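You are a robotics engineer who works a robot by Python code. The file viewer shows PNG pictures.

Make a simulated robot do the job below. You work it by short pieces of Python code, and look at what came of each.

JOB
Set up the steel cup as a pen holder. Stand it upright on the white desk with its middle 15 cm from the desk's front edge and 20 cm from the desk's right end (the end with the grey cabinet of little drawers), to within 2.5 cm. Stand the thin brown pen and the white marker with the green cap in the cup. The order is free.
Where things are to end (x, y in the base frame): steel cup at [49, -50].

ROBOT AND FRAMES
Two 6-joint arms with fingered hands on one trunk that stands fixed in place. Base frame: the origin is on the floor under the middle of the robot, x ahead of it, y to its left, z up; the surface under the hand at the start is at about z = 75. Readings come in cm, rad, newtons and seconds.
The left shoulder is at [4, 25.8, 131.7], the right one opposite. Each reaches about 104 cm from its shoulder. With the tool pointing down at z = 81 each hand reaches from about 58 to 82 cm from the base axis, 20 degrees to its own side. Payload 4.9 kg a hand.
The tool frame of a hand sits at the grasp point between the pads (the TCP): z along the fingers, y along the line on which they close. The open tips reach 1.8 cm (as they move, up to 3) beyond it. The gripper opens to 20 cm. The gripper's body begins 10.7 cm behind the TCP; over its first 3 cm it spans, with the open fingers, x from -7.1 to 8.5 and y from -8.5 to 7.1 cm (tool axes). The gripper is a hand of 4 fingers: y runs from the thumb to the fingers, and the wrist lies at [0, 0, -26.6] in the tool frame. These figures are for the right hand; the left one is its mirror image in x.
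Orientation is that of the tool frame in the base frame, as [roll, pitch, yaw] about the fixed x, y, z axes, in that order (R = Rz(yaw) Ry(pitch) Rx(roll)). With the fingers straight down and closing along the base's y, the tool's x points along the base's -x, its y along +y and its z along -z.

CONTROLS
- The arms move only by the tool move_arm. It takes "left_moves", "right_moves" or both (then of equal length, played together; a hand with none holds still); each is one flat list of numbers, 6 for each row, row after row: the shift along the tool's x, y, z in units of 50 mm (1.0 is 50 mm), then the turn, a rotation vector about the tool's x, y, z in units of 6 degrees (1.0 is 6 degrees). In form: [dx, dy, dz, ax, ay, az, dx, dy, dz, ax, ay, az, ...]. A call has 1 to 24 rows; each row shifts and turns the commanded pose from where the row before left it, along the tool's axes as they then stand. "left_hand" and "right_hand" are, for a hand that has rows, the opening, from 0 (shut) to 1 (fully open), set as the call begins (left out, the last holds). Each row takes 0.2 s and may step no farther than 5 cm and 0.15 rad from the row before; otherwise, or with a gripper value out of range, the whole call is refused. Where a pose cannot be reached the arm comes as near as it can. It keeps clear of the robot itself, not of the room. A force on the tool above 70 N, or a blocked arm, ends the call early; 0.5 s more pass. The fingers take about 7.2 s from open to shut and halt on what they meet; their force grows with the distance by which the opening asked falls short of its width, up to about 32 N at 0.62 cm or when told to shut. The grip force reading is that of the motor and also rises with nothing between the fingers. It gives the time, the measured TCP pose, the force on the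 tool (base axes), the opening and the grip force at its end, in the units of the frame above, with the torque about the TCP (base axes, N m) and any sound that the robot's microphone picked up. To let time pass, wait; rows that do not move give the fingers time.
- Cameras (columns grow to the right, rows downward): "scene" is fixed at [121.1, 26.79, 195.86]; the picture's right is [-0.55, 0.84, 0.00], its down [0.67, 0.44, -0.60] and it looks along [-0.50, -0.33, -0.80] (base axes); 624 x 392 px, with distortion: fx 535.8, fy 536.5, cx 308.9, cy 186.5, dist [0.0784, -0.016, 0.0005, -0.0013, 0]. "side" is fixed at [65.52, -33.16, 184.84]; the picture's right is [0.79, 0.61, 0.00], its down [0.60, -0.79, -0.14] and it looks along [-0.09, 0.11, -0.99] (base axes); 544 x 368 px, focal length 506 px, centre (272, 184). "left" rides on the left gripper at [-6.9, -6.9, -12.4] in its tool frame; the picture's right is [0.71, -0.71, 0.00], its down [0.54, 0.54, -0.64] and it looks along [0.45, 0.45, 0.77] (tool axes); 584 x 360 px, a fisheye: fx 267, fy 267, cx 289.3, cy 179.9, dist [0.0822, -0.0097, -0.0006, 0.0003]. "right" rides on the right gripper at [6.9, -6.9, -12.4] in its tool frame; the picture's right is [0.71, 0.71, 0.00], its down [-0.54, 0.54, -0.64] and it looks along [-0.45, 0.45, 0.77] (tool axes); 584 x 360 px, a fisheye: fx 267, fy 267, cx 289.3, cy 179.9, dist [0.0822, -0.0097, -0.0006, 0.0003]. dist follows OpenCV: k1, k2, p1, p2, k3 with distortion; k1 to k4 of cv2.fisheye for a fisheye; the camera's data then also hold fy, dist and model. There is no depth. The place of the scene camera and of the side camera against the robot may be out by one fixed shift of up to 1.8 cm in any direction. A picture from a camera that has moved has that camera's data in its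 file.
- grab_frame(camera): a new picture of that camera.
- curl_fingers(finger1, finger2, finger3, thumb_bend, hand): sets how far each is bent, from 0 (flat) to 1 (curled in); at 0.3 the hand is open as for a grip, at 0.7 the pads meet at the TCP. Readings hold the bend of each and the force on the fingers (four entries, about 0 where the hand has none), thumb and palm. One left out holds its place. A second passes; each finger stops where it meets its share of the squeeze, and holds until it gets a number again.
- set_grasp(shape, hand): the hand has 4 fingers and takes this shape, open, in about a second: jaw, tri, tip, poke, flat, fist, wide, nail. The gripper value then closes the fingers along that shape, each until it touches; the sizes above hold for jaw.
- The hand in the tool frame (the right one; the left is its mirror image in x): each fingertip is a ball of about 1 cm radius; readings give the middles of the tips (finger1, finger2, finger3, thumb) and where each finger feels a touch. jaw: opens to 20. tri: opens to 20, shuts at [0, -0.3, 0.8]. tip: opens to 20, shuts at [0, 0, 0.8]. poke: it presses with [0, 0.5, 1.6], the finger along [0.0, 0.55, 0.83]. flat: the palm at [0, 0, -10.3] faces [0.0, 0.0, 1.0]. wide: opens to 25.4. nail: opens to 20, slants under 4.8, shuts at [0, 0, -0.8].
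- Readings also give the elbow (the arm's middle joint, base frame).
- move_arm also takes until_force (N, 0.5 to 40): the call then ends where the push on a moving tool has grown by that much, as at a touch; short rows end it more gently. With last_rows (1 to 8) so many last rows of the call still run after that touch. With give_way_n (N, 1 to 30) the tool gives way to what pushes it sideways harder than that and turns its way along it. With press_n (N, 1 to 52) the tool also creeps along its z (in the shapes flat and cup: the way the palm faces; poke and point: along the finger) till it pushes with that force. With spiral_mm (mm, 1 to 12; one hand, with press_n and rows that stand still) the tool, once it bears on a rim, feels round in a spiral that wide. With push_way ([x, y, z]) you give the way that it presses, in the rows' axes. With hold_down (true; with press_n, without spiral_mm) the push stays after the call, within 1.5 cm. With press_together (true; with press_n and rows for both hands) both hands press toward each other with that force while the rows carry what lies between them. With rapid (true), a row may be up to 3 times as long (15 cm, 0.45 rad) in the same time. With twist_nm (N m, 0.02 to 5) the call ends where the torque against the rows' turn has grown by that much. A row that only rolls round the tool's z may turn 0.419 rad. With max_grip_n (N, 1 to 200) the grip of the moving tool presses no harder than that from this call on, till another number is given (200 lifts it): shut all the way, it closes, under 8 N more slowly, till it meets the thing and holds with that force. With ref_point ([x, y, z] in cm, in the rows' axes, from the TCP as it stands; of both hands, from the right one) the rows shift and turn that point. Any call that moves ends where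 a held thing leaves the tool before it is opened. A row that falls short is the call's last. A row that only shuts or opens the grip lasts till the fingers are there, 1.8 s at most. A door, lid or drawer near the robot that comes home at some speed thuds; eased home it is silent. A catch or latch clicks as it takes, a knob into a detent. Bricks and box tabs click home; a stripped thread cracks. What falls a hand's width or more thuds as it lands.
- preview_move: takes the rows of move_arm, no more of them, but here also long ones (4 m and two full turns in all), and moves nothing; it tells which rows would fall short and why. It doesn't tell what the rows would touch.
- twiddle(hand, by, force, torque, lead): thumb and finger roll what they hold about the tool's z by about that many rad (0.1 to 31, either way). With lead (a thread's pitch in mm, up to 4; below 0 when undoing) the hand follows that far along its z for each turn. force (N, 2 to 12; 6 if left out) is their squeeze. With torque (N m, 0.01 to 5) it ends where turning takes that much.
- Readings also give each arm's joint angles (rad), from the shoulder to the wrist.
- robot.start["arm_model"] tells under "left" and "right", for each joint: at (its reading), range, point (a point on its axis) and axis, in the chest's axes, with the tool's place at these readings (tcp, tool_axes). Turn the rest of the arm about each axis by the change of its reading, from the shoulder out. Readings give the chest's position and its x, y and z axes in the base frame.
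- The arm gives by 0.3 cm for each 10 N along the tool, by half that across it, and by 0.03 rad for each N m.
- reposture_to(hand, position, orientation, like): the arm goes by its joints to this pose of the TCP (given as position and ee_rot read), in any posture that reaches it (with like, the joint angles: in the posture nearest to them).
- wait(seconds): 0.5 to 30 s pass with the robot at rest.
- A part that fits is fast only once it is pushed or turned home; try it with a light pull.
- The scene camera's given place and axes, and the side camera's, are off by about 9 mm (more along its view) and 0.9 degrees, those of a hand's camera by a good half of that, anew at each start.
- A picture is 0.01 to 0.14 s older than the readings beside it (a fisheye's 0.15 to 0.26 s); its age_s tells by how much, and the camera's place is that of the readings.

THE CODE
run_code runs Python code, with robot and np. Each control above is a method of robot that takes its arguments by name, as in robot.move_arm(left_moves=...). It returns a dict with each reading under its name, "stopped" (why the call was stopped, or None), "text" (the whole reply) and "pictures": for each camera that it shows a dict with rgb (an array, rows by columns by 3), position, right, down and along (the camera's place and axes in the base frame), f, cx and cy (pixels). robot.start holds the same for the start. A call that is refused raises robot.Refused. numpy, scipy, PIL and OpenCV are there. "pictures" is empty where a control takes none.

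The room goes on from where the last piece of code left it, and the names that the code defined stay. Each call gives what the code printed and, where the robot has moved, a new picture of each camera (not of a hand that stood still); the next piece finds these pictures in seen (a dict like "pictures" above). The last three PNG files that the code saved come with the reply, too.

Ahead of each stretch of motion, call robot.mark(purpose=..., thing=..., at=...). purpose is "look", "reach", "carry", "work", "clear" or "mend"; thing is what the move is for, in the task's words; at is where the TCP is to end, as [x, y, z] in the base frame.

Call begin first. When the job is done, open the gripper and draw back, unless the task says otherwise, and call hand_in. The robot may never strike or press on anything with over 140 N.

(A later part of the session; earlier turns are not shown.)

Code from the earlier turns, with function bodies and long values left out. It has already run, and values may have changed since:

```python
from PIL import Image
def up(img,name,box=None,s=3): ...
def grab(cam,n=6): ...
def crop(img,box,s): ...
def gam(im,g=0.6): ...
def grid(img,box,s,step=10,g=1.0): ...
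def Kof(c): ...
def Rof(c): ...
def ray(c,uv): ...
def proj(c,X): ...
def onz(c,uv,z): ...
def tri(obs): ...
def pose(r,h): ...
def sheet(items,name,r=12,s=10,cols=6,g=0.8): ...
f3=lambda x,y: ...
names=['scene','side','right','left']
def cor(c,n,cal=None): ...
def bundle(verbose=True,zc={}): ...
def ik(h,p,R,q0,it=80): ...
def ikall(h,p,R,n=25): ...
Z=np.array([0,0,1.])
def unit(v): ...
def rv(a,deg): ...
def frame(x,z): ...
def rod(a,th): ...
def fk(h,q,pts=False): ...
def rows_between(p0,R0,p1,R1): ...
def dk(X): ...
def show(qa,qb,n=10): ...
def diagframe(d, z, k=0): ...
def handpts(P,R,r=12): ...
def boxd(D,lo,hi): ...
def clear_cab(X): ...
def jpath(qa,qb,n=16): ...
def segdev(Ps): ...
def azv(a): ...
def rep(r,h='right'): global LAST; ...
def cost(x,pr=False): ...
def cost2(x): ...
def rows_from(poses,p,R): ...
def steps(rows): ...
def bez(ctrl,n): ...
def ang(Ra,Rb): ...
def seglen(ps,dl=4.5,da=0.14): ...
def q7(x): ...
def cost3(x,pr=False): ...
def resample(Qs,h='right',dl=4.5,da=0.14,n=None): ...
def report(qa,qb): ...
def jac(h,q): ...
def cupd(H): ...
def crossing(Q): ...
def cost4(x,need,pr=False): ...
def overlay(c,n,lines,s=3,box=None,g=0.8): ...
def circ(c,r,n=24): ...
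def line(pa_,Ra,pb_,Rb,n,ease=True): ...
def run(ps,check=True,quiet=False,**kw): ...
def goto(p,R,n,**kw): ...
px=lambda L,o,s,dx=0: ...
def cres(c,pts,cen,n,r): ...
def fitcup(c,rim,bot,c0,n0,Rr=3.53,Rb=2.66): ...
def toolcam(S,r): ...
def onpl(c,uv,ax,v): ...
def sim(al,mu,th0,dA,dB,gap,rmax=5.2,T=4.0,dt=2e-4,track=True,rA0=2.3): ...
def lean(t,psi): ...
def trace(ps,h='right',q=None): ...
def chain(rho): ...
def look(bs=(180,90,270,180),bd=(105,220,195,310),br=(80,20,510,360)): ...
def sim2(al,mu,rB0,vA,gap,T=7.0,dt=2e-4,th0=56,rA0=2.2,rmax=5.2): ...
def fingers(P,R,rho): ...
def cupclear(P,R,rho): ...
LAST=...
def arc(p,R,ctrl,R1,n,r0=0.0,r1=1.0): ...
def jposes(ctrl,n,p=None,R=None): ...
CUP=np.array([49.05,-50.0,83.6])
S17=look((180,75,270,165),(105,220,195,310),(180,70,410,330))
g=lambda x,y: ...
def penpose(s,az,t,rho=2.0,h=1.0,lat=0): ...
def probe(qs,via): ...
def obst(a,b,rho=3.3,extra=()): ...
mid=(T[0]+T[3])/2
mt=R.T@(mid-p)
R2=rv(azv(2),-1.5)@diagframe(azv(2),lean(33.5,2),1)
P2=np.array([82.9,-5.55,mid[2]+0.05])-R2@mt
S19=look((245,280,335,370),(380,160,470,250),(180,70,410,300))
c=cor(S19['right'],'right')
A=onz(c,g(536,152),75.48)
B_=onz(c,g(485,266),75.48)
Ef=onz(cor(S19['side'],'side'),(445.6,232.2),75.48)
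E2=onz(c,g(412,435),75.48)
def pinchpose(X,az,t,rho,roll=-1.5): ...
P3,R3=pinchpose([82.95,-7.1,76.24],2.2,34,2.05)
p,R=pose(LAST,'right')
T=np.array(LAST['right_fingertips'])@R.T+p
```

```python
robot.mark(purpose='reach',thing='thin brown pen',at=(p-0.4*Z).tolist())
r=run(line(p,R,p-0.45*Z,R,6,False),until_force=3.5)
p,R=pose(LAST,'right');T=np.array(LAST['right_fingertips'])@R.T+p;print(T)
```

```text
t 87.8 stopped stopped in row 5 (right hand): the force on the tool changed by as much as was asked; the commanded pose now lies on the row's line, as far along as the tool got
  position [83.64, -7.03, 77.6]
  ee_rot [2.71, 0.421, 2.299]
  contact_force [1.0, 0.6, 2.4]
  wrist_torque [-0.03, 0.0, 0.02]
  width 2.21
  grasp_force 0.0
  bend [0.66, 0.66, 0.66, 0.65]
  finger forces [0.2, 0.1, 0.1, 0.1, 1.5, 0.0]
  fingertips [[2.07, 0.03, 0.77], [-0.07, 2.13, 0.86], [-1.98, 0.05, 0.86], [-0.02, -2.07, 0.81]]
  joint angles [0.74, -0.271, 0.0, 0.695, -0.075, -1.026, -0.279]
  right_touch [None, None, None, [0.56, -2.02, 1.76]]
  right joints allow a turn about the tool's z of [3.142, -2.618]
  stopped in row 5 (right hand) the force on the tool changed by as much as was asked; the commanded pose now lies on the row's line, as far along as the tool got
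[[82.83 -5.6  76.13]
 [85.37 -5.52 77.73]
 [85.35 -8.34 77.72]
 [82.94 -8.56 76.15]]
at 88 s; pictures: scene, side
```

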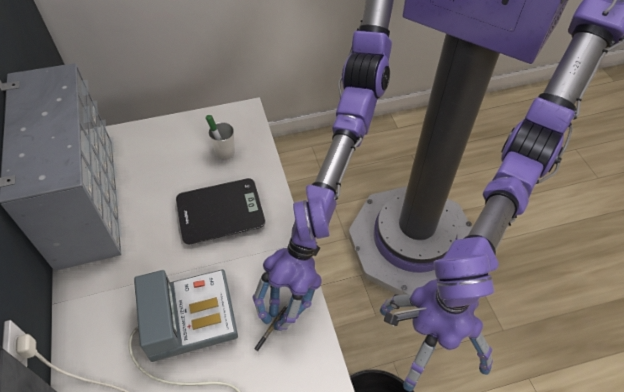

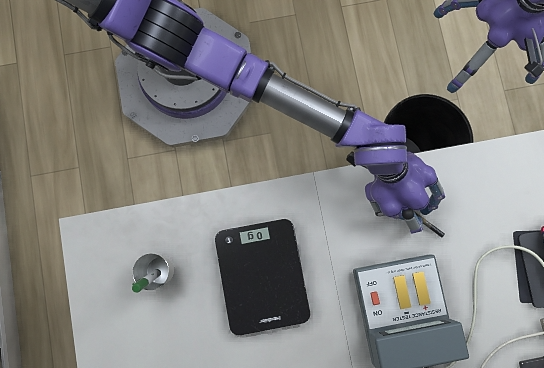

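```python
ps=line(p,R,p-0.17*Z,R,2,False);ps+=[ps[-1]]*5
r=run(ps,right_hand=0.0,max_grip_n=4)
p,R=pose(LAST,'right');T=np.array(LAST['right_fingertips'])@R.T+p;print(T)
S21=look((245,280,335,370),(380,160,470,250),(180,70,410,300))
```

```text
t 90.1 stopped None
  position [83.75, -7.08, 77.46]
  ee_rot [2.71, 0.421, 2.299]
  contact_force [-0.6, 0.7, 0.2]
  wrist_torque [0.02, 0.01, 0.02]
  width 1.17
  grasp_force 3.2
  bend [0.67, 0.7, 0.7, 0.67]
  finger forces [3.1, 0.0, 0.0, 0.0, 3.7, 0.0]
  fingertips [[1.78, 0.18, 0.75], [0.2, 0.85, 0.82], [-0.86, -0.21, 0.82], [0.01, -1.72, 0.71]]
  joint angles [0.742, -0.269, 0.0, 0.691, -0.075, -1.023, -0.281]
  left_mean force [0.21, -0.06, 0.37]
  right_mean force [-0.17, 0.04, 0.18]
  right_touch [[1.33, -0.35, 0.72], None, None, [0.33, -1.13, 0.92]]
  right joints allow a turn about the tool's z of [3.142, -2.618]
[[83.19 -5.73 76.18]
 [84.57 -6.32 77.02]
 [84.61 -7.82 77.05]
 [83.17 -8.33 76.21]]
at 90 s; pictures: scene, right, side, a.png, b.png
```

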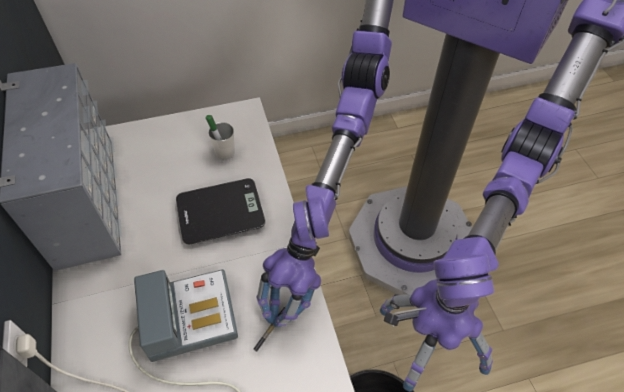

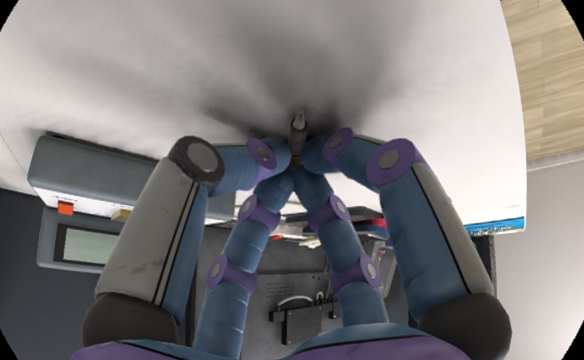

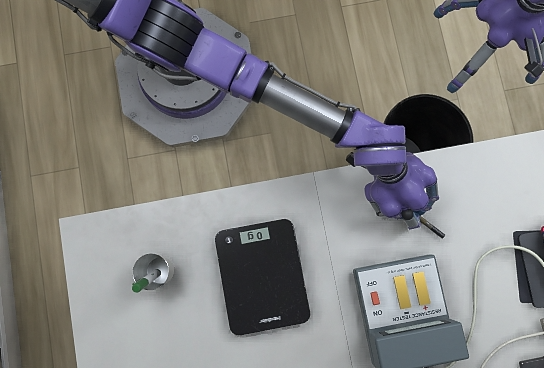

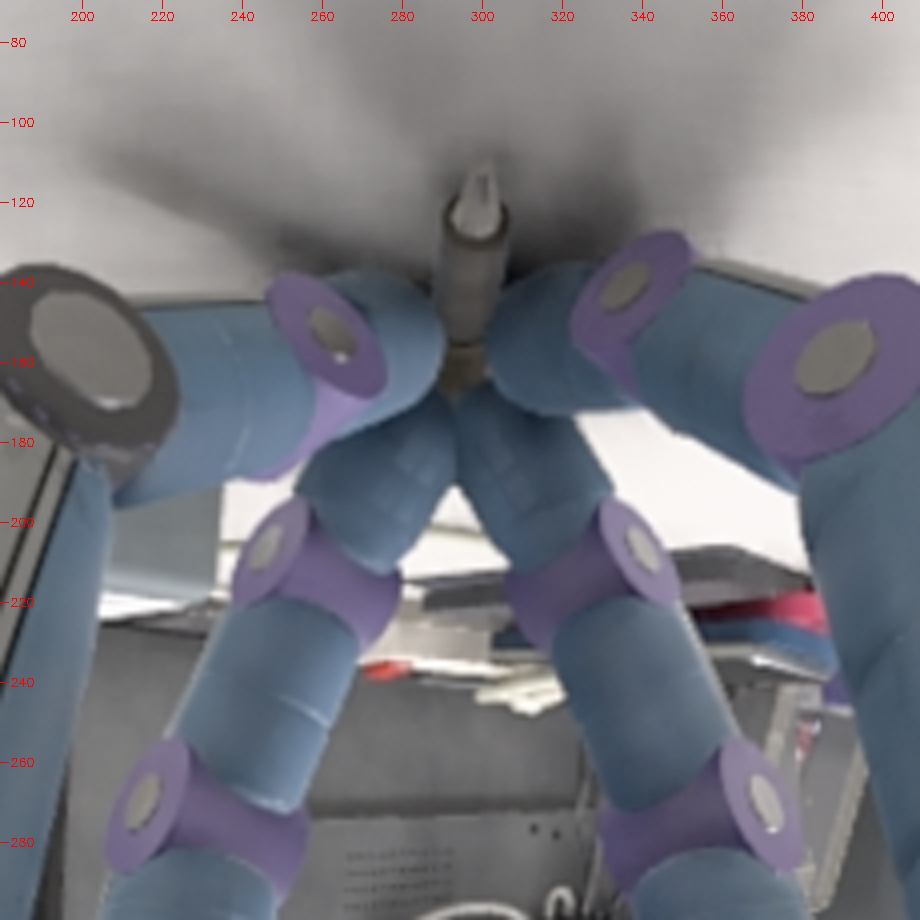

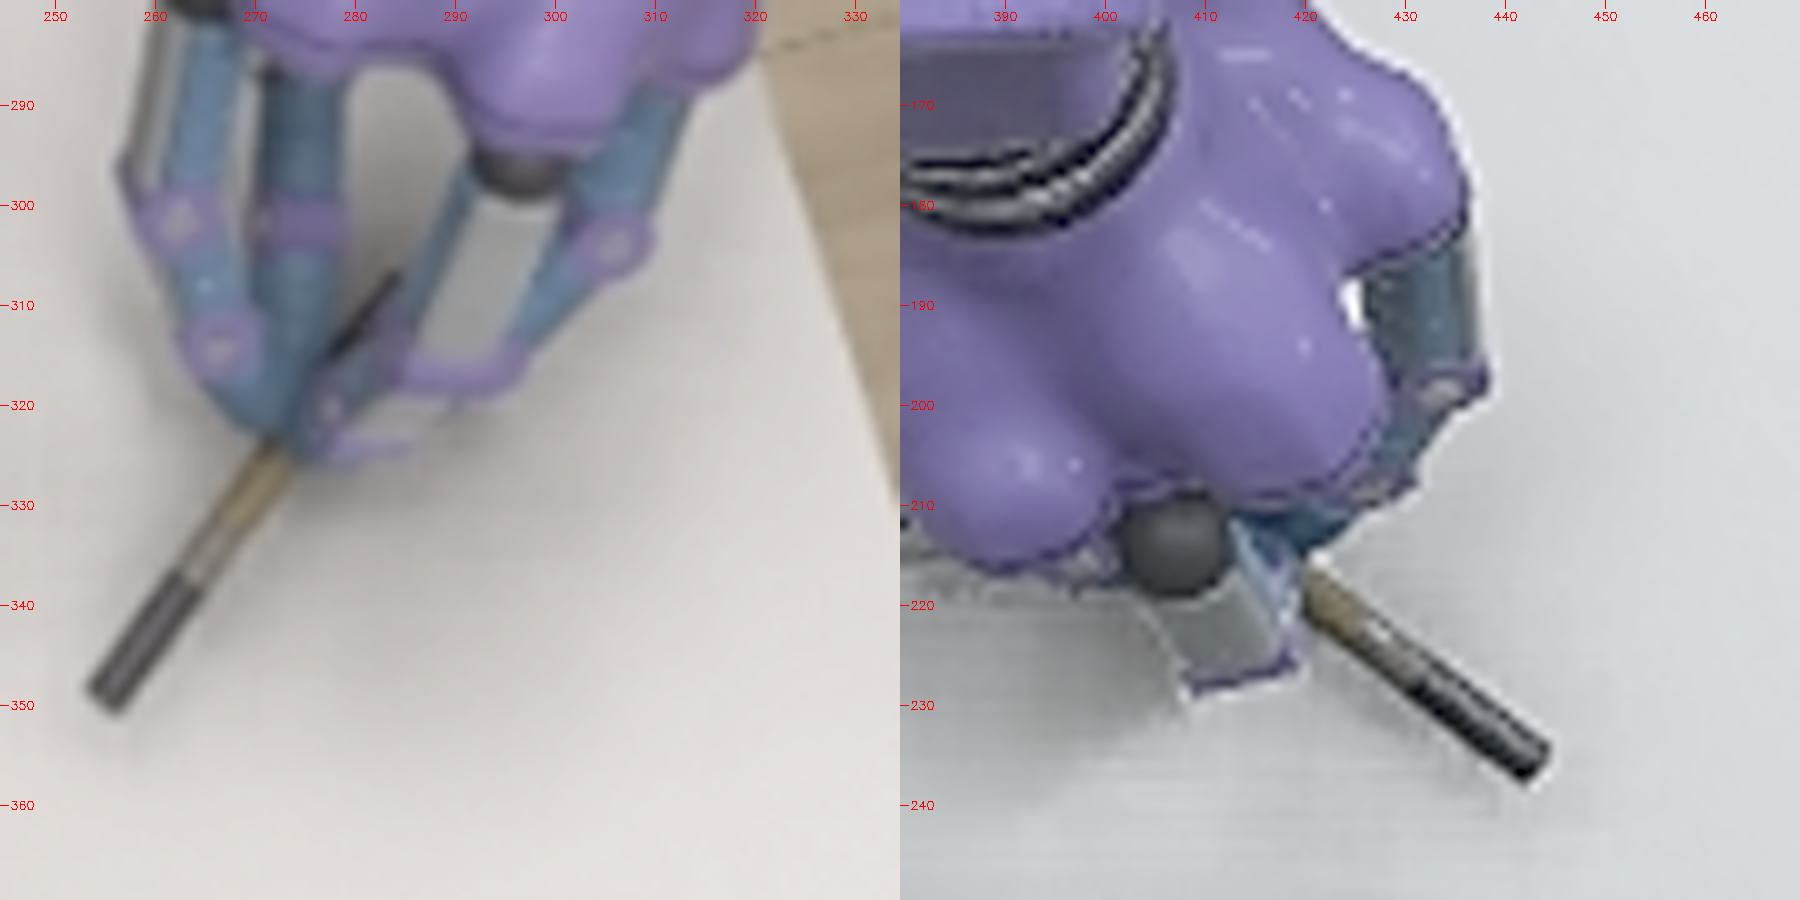

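```python
robot.mark(purpose='carry',thing='thin brown pen',at=[49,-48.5,87.5])
Rup=rv(np.cross(Z,azv(2)),5)@R
print(Rup[:,2],R[:,2])
r=run(arc(p,R,[p+[0,-0.2,1.5],p+[-1.2,-1.8,3.6]],Rup,6,0.3,1.0))
S22=look((235,270,325,360),(370,170,460,260),(180,70,410,300))
```

```text
[ 0.48 -0.   -0.87] [ 0.56  0.   -0.83]
t 91.8 stopped None
  position [82.58, -8.79, 81.11]
  ee_rot [2.786, 0.369, 2.33]
  contact_force [-0.7, -0.1, -0.5]
  wrist_torque [-0.03, -0.01, -0.01]
  width 1.17
  grasp_force 3.4
  bend [0.67, 0.7, 0.7, 0.67]
  finger forces [3.2, 0.1, 0.1, 0.0, 3.5, 0.1]
  fingertips [[1.72, 0.1, 0.86], [0.2, 0.85, 0.82], [-0.86, -0.21, 0.82], [0.01, -1.72, 0.71]]
  joint angles [0.733, -0.26, 0.0, 0.831, 0.061, -1.272, -0.274]
  right_touch [[1.34, -0.43, 0.86], None, None, [0.43, -1.2, 0.95]]
  right joints allow a turn about the tool's z of [3.142, -2.618]
at 92 s; pictures: scene, right, side, a.png, b.png
```

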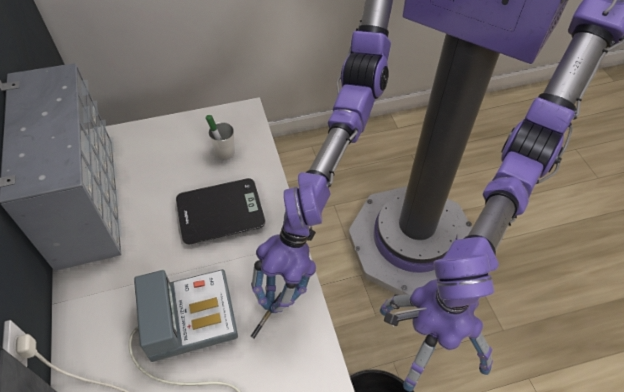

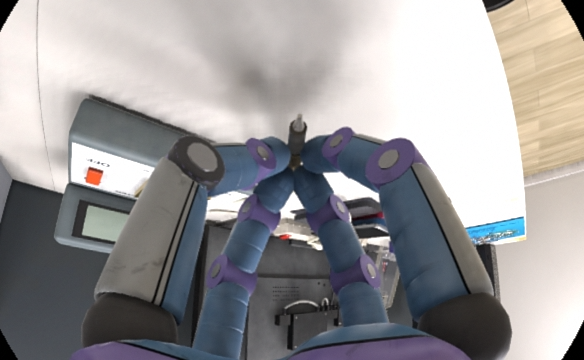

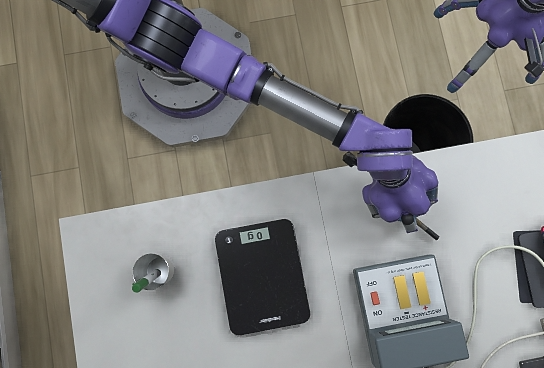

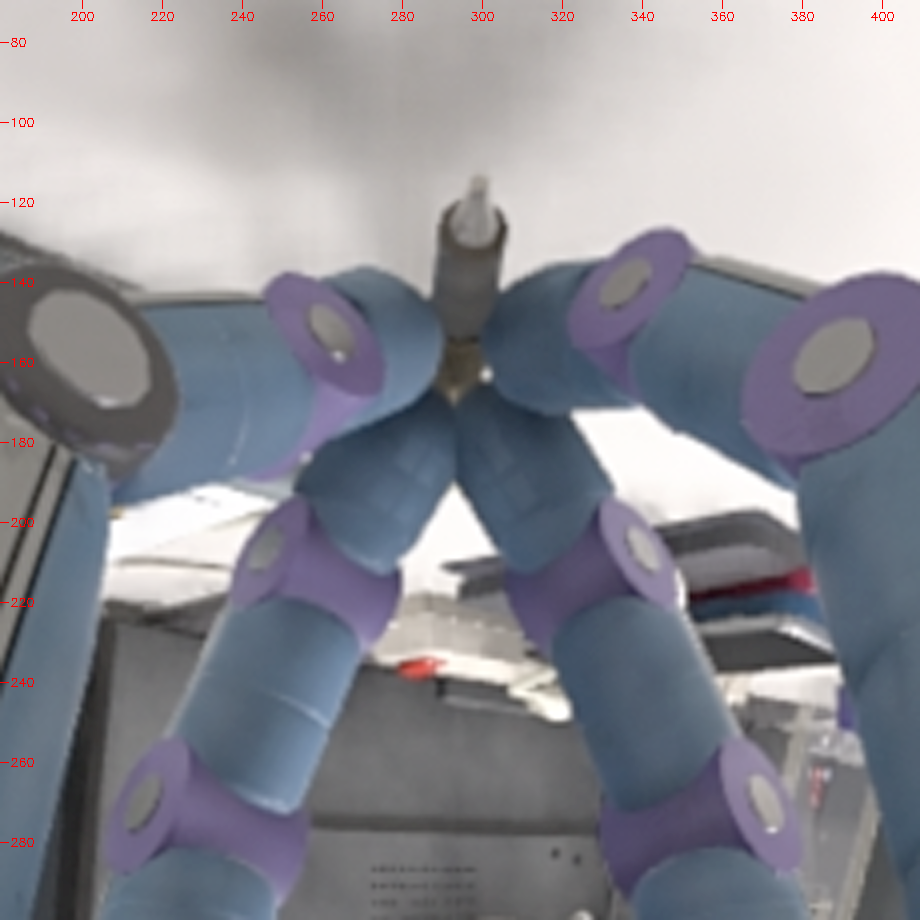

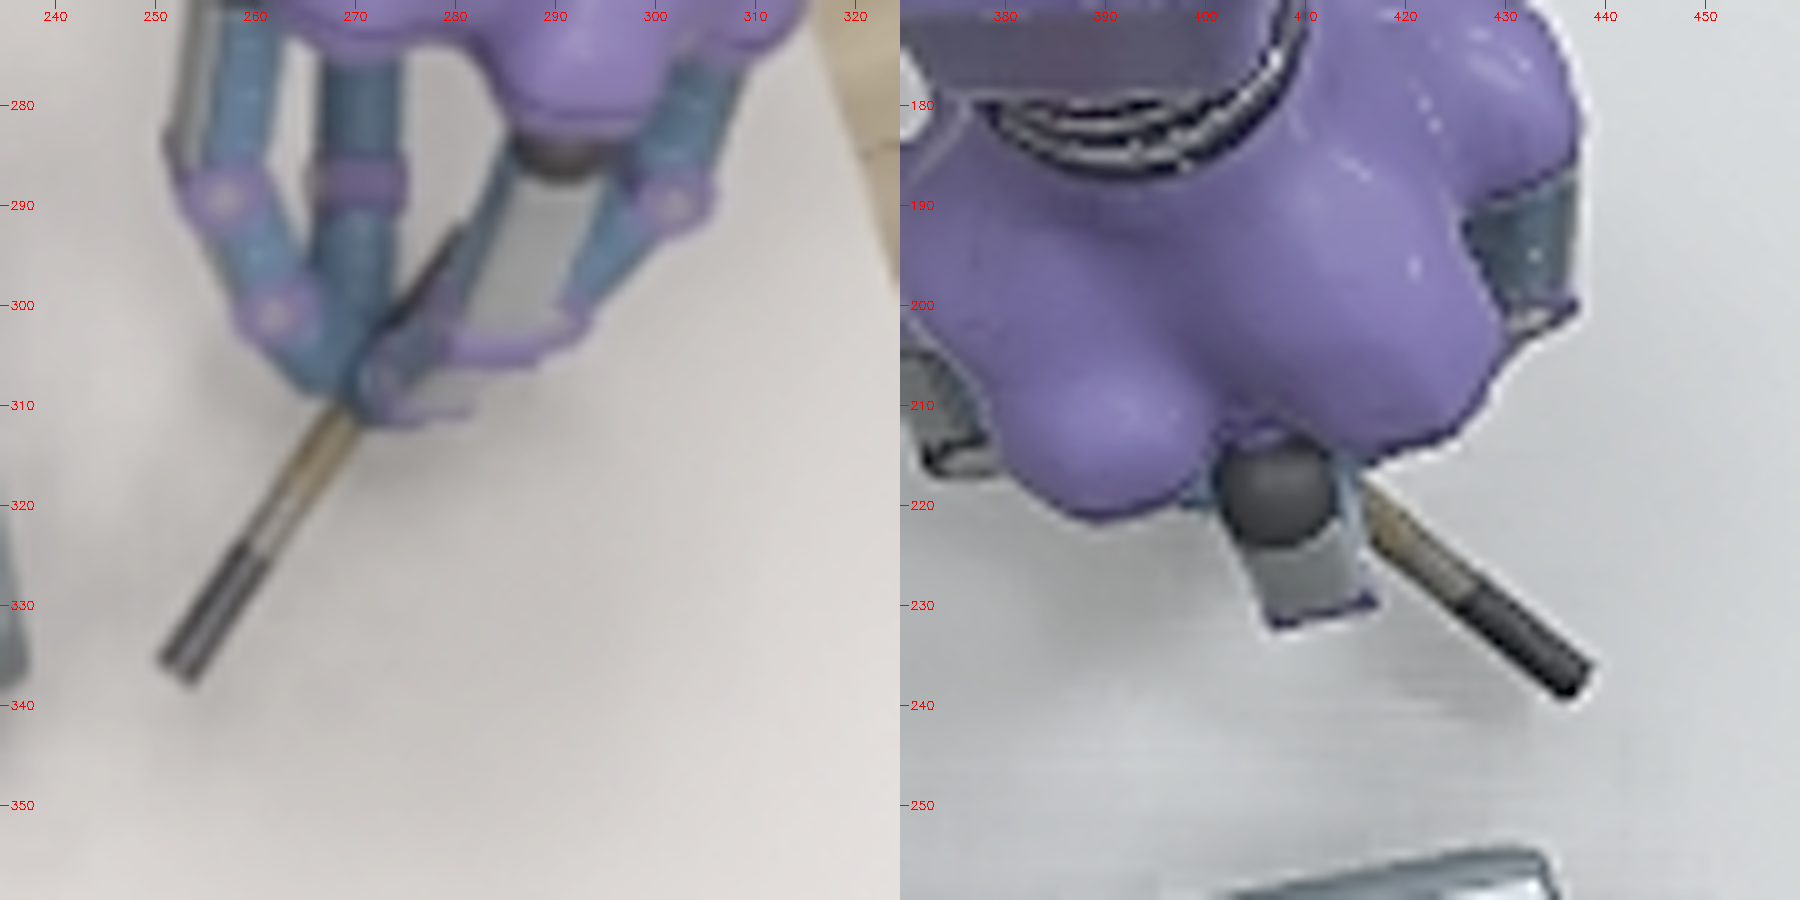

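```python
p,R=pose(LAST,'right');sc,sd,rc=[cor(S22[n],n) for n in names[:3]]
E,e_=tri([(sc,(252.2,337.0)),(sd,(437.7,237.7))]);print(E,e_)
Et=R.T@(E-p);Gt=np.array([0.95,-0.9,1.0]);dpen=unit(Et-Gt);print(Et,np.linalg.norm(Et-Gt),np.degrees(np.arccos(dpen[2])))
Image.fromarray(np.hstack([grid(S22['scene']['rgb'],(190,105,250,165),12,10,0.8),grid(S22['side']['rgb'],(120,243,180,303),12,10,0.8)])).save('a.png')
MT,e_=tri([(sc,(209,117.5)),(sd,(135.7,288))]);print('marker top',MT,e_)
c17=cor(S17['right'],'right');MF=onz(c17,g(450,722),75.6);print('foot',MF)
```

```text
[90.85 -8.68 78.27] [0.04 0.04]
[-4.21  4.07  6.5 ] 9.028184295833038 52.50661600526475
marker top [ 49.56 -53.25  87.94] [0.11 0.11]
foot [ 48.9  -50.89  75.6 ]
at 92 s; pictures: a.png
```

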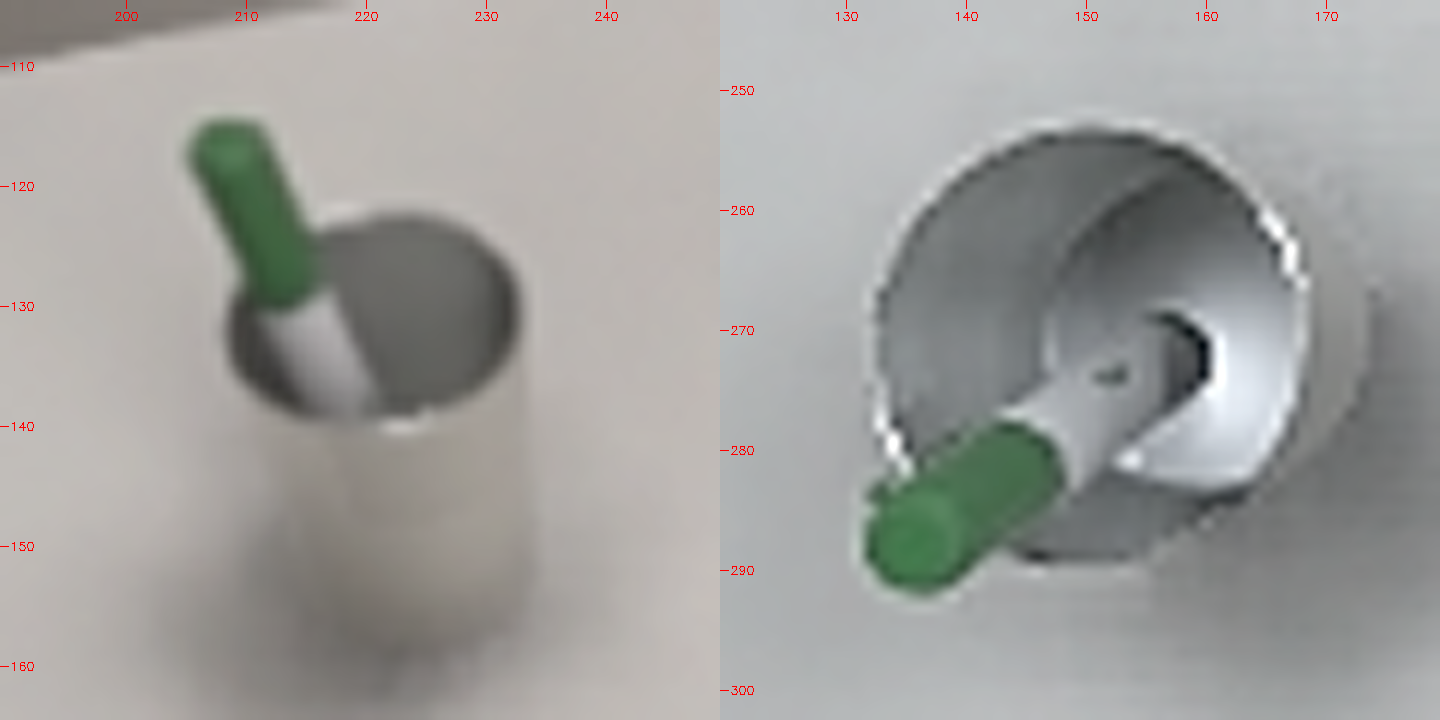

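```python
def segd(X,a,b):
    X=np.array(X).reshape(-1,3);t=np.clip((X-a)@(b-a)/((b-a)@(b-a)),0,1);return np.linalg.norm(X-a-np.outer(t,b-a),axis=1).min()
Rq=diagframe(-Z,lean(49,-68),1);foot=np.array([48.9,-48.65])
for ze in np.arange(75.5,82,0.1):
    Pq=np.array([*foot,ze])-Rq@Et
    if cupclear(Pq,Rq,2.2)[0].min()>0.55: break
print(ze,Pq,Pq+Rq@Gt,'marker clr',segd(fingers(Pq,Rq,2.2),MF,MT)-1.9)
Pab=Pq+Z*(85.8-ze)
qc=np.array(LAST['right_joint angles']);qab,e=ik('right',Pab,Rq,[-0.09,0.22,0,2.03,0.05,-1.98,-2.1]);print(qab,e)
ps=jposes([qc,qc+(qab-qc)*0.25+[0.14,0,0,0.15,0.15,-0.3,0],qab+(qc-qab)*0.25+[0.13,0,0,0.15,0,-0.2,0],qab],22)
for a,b in ps: print(a,'end',a+b@Et,dk(a)[1].round(1),np.linalg.norm((a+b@Et-CUP)[:2]).round(1),obst(a,b,2,[Et]),round(segd([a+b@Et],MF,MT),1))
rows=rows_from(ps,p,R);print(steps(rows));pv=robot.preview_move(right_moves=rows)['text'];print(pv)
```

```text
77.99999999999986 [ 48.41 -47.7   86.68] [ 48.98 -49.21  87.01] marker clr 2.175044319460048
[-0.06  0.19  0.    2.17  0.13 -2.14 -2.17] 0.00795963461574057
[ 82.71 -10.49  82.46] end [ 90.97 -10.16  79.62] 13.9 57.8 -0.1 58.7
[ 82.63 -12.52  83.94] end [ 90.86 -11.96  81.06] 15.2 56.5 -0.1 57.5
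[ 82.31 -14.89  85.43] end [ 90.49 -14.06  82.46] 16.5 54.9 1.3 55.9
[ 81.71 -17.46  86.83] end [ 89.81 -16.37  83.72] 17.7 52.8 2.5 54.0
[ 80.83 -20.16  88.1 ] end [ 88.81 -18.81  84.78] 18.9 50.5 3.6 51.8
[ 79.67 -22.93  89.24] end [ 87.48 -21.35  85.65] 19.8 47.9 4.4 49.2
[ 78.23 -25.71  90.27] end [ 85.84 -23.93  86.33] 20.6 45.1 5.1 46.4
[ 76.55 -28.44  91.18] end [ 83.9  -26.53  86.84] 21.1 42.0 5.5 43.3
[ 74.64 -31.07  91.99] end [ 81.68 -29.09  87.2 ] 21.4 38.8 5.6 40.0
[ 72.55 -33.56  92.71] end [ 79.23 -31.58  87.43] 21.5 35.4 7.1 36.6
[ 70.31 -35.87  93.36] end [ 76.58 -33.96  87.57] 21.3 31.9 9.2 33.1
[ 67.98 -37.98  93.93] end [ 73.79 -36.2   87.64] 21.0 28.3 9.2 29.5
[ 65.6  -39.86  94.42] end [ 70.9  -38.29  87.65] 20.4 24.8 9.2 26.0
[ 63.22 -41.52  94.84] end [ 67.98 -40.19  87.62] 19.7 21.3 9.2 22.5
[ 60.88 -42.94  95.17] end [ 65.07 -41.9   87.56] 18.9 18.0 9.2 19.1
[ 58.63 -44.15  95.4 ] end [ 62.23 -43.42  87.47] 18.0 14.7 9.1 16.0
[ 56.5  -45.14  95.53] end [ 59.51 -44.74  87.33] 17.1 11.7 9.0 13.0
[ 54.51 -45.95  95.55] end [ 56.95 -45.87  87.15] 16.1 8.9 9.6 10.3
[ 52.7  -46.59  95.44] end [ 54.58 -46.81  86.91] 15.2 6.4 10.4 8.0
[ 51.07 -47.07  95.22] end [ 52.44 -47.58  86.6 ] 14.3 4.2 11.4 6.1
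[ 49.64 -47.44  94.89] end [ 50.54 -48.18  86.23] 13.5 2.3 12.3 4.8
[ 48.41 -47.7   94.48] end [ 48.9  -48.64  85.8 ] 12.7 1.4 13.1 4.2
(np.float64(3.351416688070384), np.float64(0.12492990954636093))
every row is in reach
right fingertips at the last pose, as now bent (base frame): [[47.7, -49.6, 94.9], [47.8, -48.4, 93.6], [49.3, -47.8, 93.6], [50.1, -48.6, 94.9]]
at 92 s; pictures: scene, side
```

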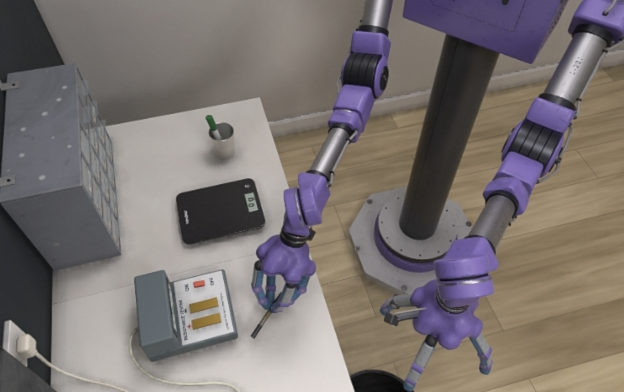

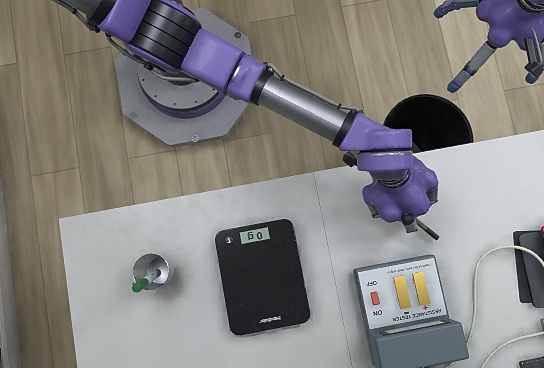

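```python
i_=np.arange(22)
bx=np.interp(i_,[0,1,2,3,5,8,12,17,21],[-0.8,-1.8,-2.9,-3.9,-5.0,-5.0,-3.3,-1.0,0]);bz=np.interp(i_,[0,1,3,8,21],[0.4,0.7,0.6,0,0]);by=np.interp(i_,[0,1,3,8,21],[0.2,0.3,0.3,0,0])
ps2=[(a+[x,y,z],b) for (a,b),x,y,z in zip(ps,bx,by,bz)]
print([obst(a,b,2,[Et]) for a,b in ps2],[float(dk(a)[1].round()) for a,b in ps2]);T=trace(ps2);print(T.min(0),T.max(0))
rows=rows_from(ps2,p,R);print(steps(rows));pv=robot.preview_move(right_moves=rows)['text'];print(pv)
assert 'every row' in pv and min(obst(a,b,2,[Et]) for a,b in ps2)>=0.5
robot.mark(purpose='carry',thing='thin brown pen',at=Pq.tolist())
r=robot.move_arm(right_moves=rows);rep(r)
S23=look((180,75,270,165),(105,220,195,310),(180,70,410,330))
```

```text
[0.7, 1.2, 2.2, 3.2, 4.1, 4.8, 5.4, 5.8, 7.3, 9.1, 9.2, 9.2, 9.2, 9.2, 9.2, 9.1, 9.2, 9.8, 10.7, 11.6, 12.4, 13.1] [13.0, 14.0, 14.0, 15.0, 15.0, 16.0, 17.0, 17.0, 18.0, 18.0, 18.0, 18.0, 18.0, 18.0, 17.0, 17.0, 16.0, 15.0, 15.0, 14.0, 13.0, 13.0]
[-0.06 -0.26  0.    0.94  0.08 -2.14 -2.17  0.  ] [ 0.69  0.19  0.    2.17  0.17 -1.36 -0.32  0.  ]
(np.float64(3.4592876018882257), np.float64(0.12492990954636093))
every row is in reach
right fingertips at the last pose, as now bent (base frame): [[47.8, -49.7, 94.9], [47.9, -48.4, 93.6], [49.3, -47.8, 93.6], [50.1, -48.6, 94.9]]
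t 96.7 stopped None
  position [48.6, -47.78, 94.47]
  ee_rot [-2.456, -0.56, -2.176]
  contact_force [0.1, -0.6, -0.7]
  wrist_torque [0.0, 0.06, -0.01]
  width 1.18
  grasp_force 3.6
  bend [0.67, 0.7, 0.7, 0.67]
  finger forces [3.0, 0.0, 0.0, 0.0, 3.5, 0.1]
  fingertips [[1.89, 0.12, 0.72], [0.18, 0.88, 0.7], [-0.87, -0.21, 0.72], [-0.05, -1.74, 0.78]]
  joint angles [-0.061, 0.188, 0.0, 2.166, 0.129, -2.142, -2.173]
  right_touch [[1.33, -0.44, 0.8], None, None, [0.36, -1.2, 0.87]]
  right joints allow a turn about the tool's z of [5.061, -0.698]
at 97 s; pictures: scene, right, side, a.png, b.png
```

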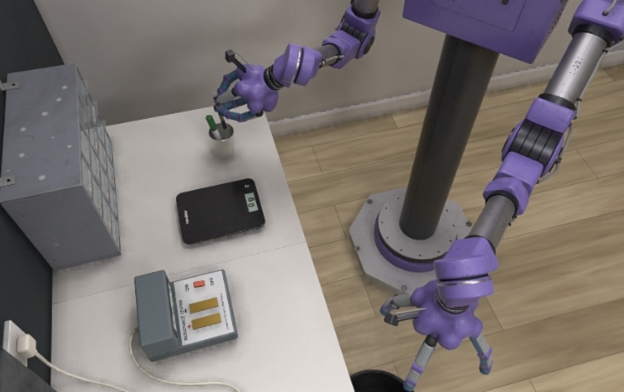

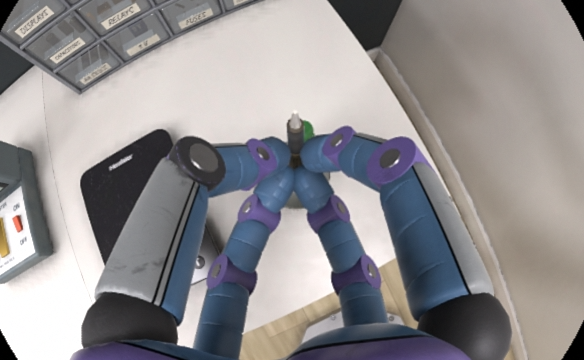

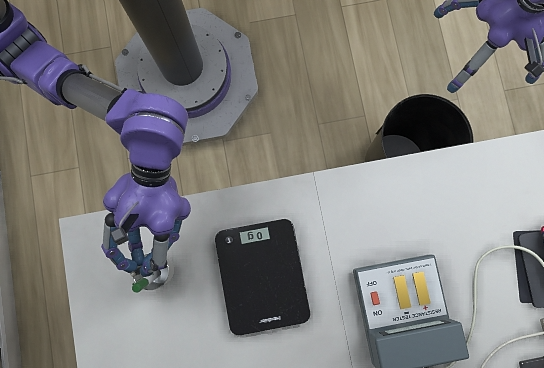

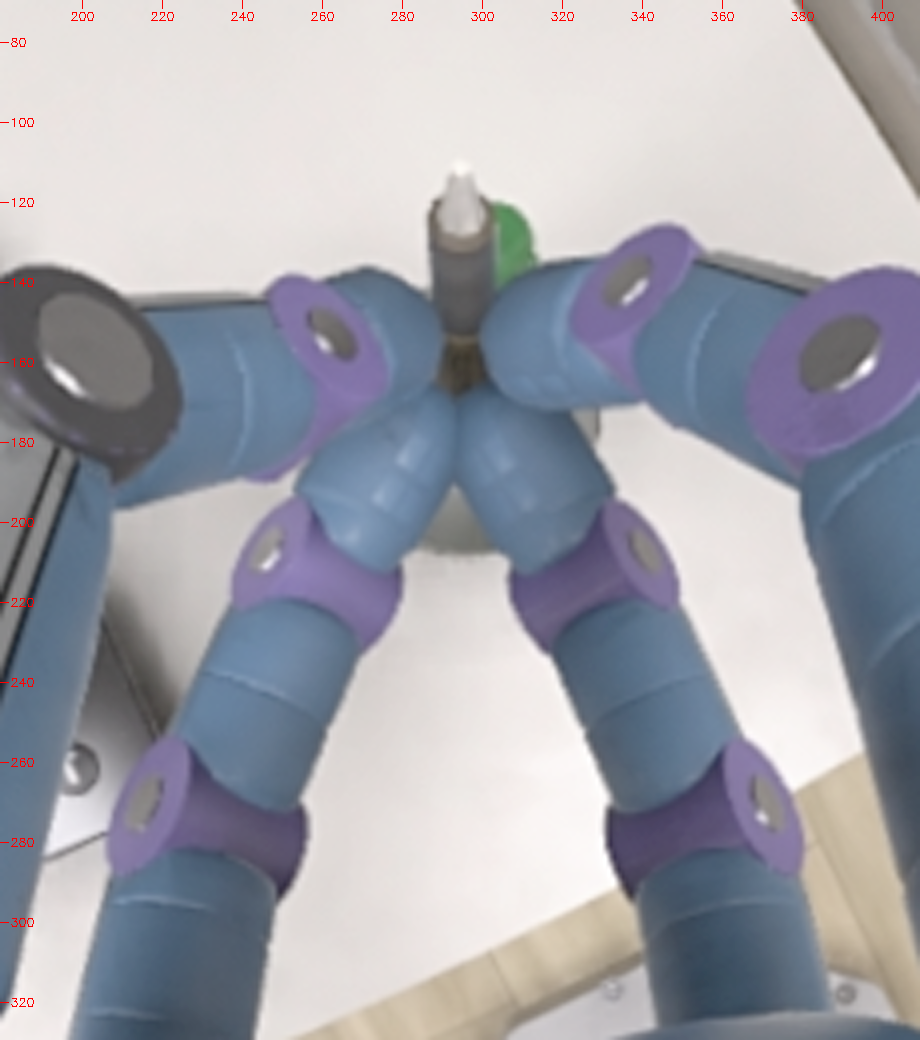

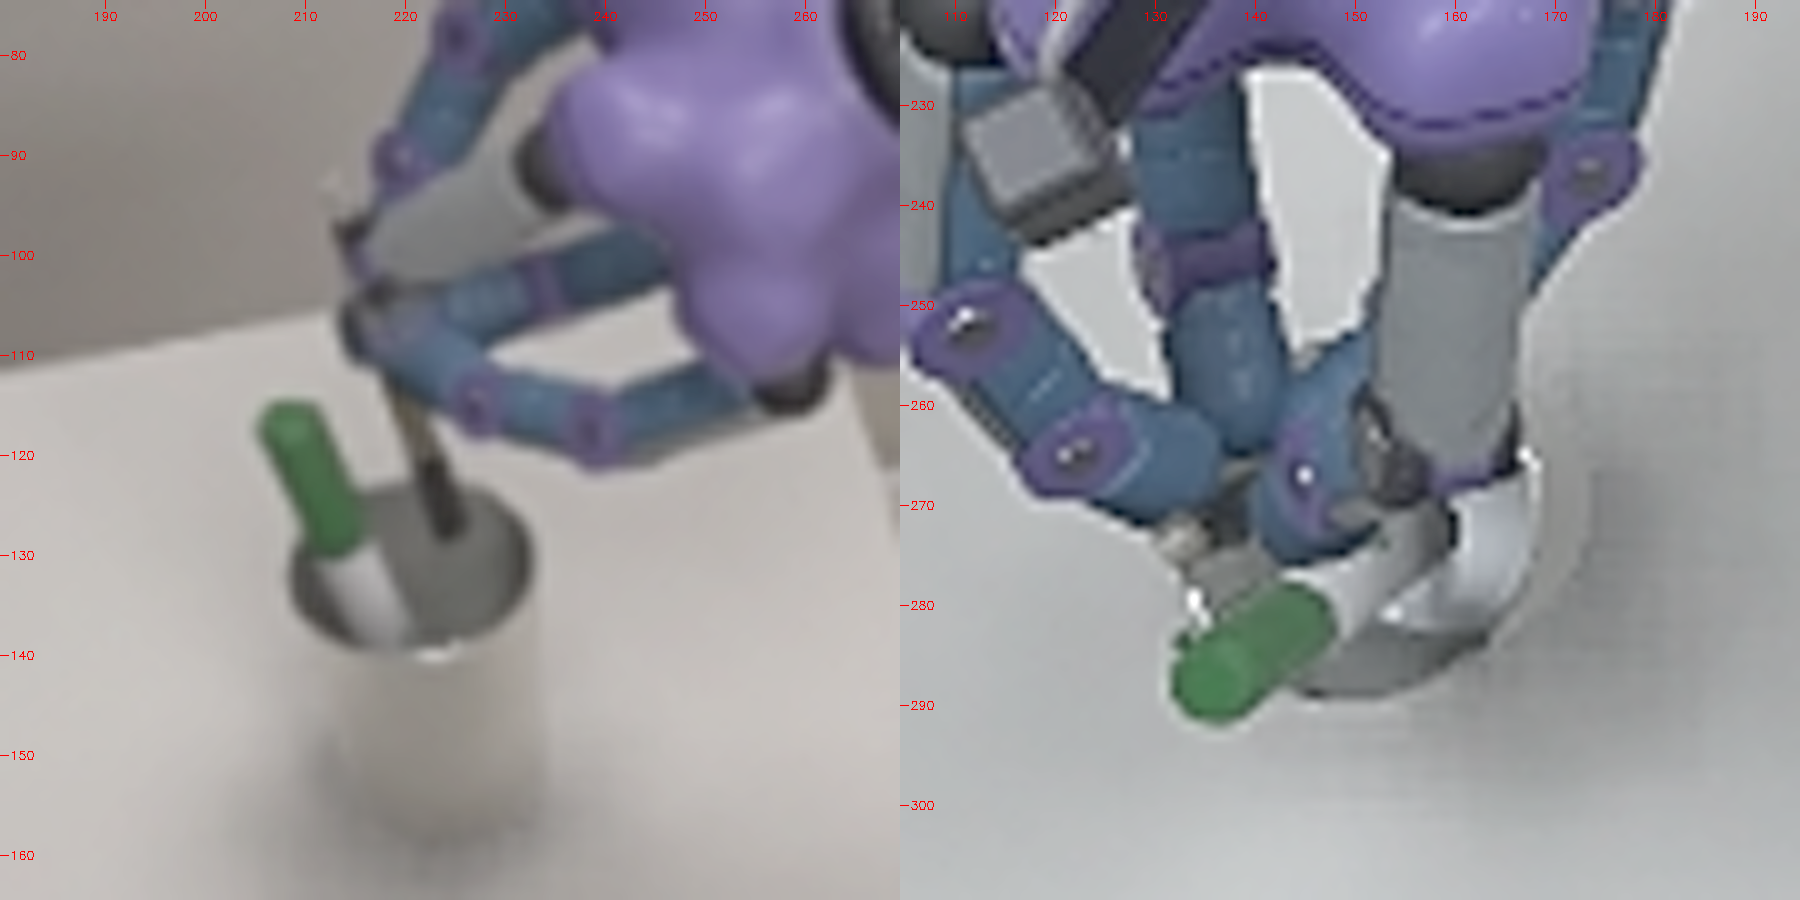

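```python
p,R=pose(LAST,'right');sc=cor(S23['scene'],'scene')
E=p+R@Et;Eo=onz(sc,(224.3,127.3),E[2]);print(E,Eo,proj(sc,E))
assert np.linalg.norm((Eo-CUP)[:2])<2.0
P=Pq+[0,-0.15,0]
robot.mark(purpose='carry',thing='thin brown pen',at=P.tolist())
r=goto(P,Rq,8)
S24=look((180,75,270,165),(105,220,195,310),(180,70,410,330))
```

```text
[ 49.12 -48.72  85.79] [ 48.65 -48.83  85.79] [223.53 128.55]
t 98.7 stopped None
  position [48.25, -47.91, 86.81]
  ee_rot [-2.461, -0.569, -2.178]
  contact_force [1.0, -0.1, 0.2]
  wrist_torque [-0.01, 0.02, 0.0]
  width 1.18
  grasp_force 3.0
  bend [0.67, 0.7, 0.7, 0.67]
  finger forces [3.0, 0.0, 0.1, 0.0, 3.5, 0.1]
  fingertips [[1.89, 0.12, 0.72], [0.18, 0.88, 0.7], [-0.87, -0.21, 0.72], [-0.05, -1.74, 0.78]]
  joint angles [-0.14, 0.152, 0.0, 2.033, -0.038, -1.894, -2.194]
  right_touch [[1.29, -0.39, 0.86], None, None, [0.41, -1.12, 1.03]]
  right joints allow a turn about the tool's z of [5.061, -0.698]
at 99 s; pictures: scene, right, side, a.png, b.png
```

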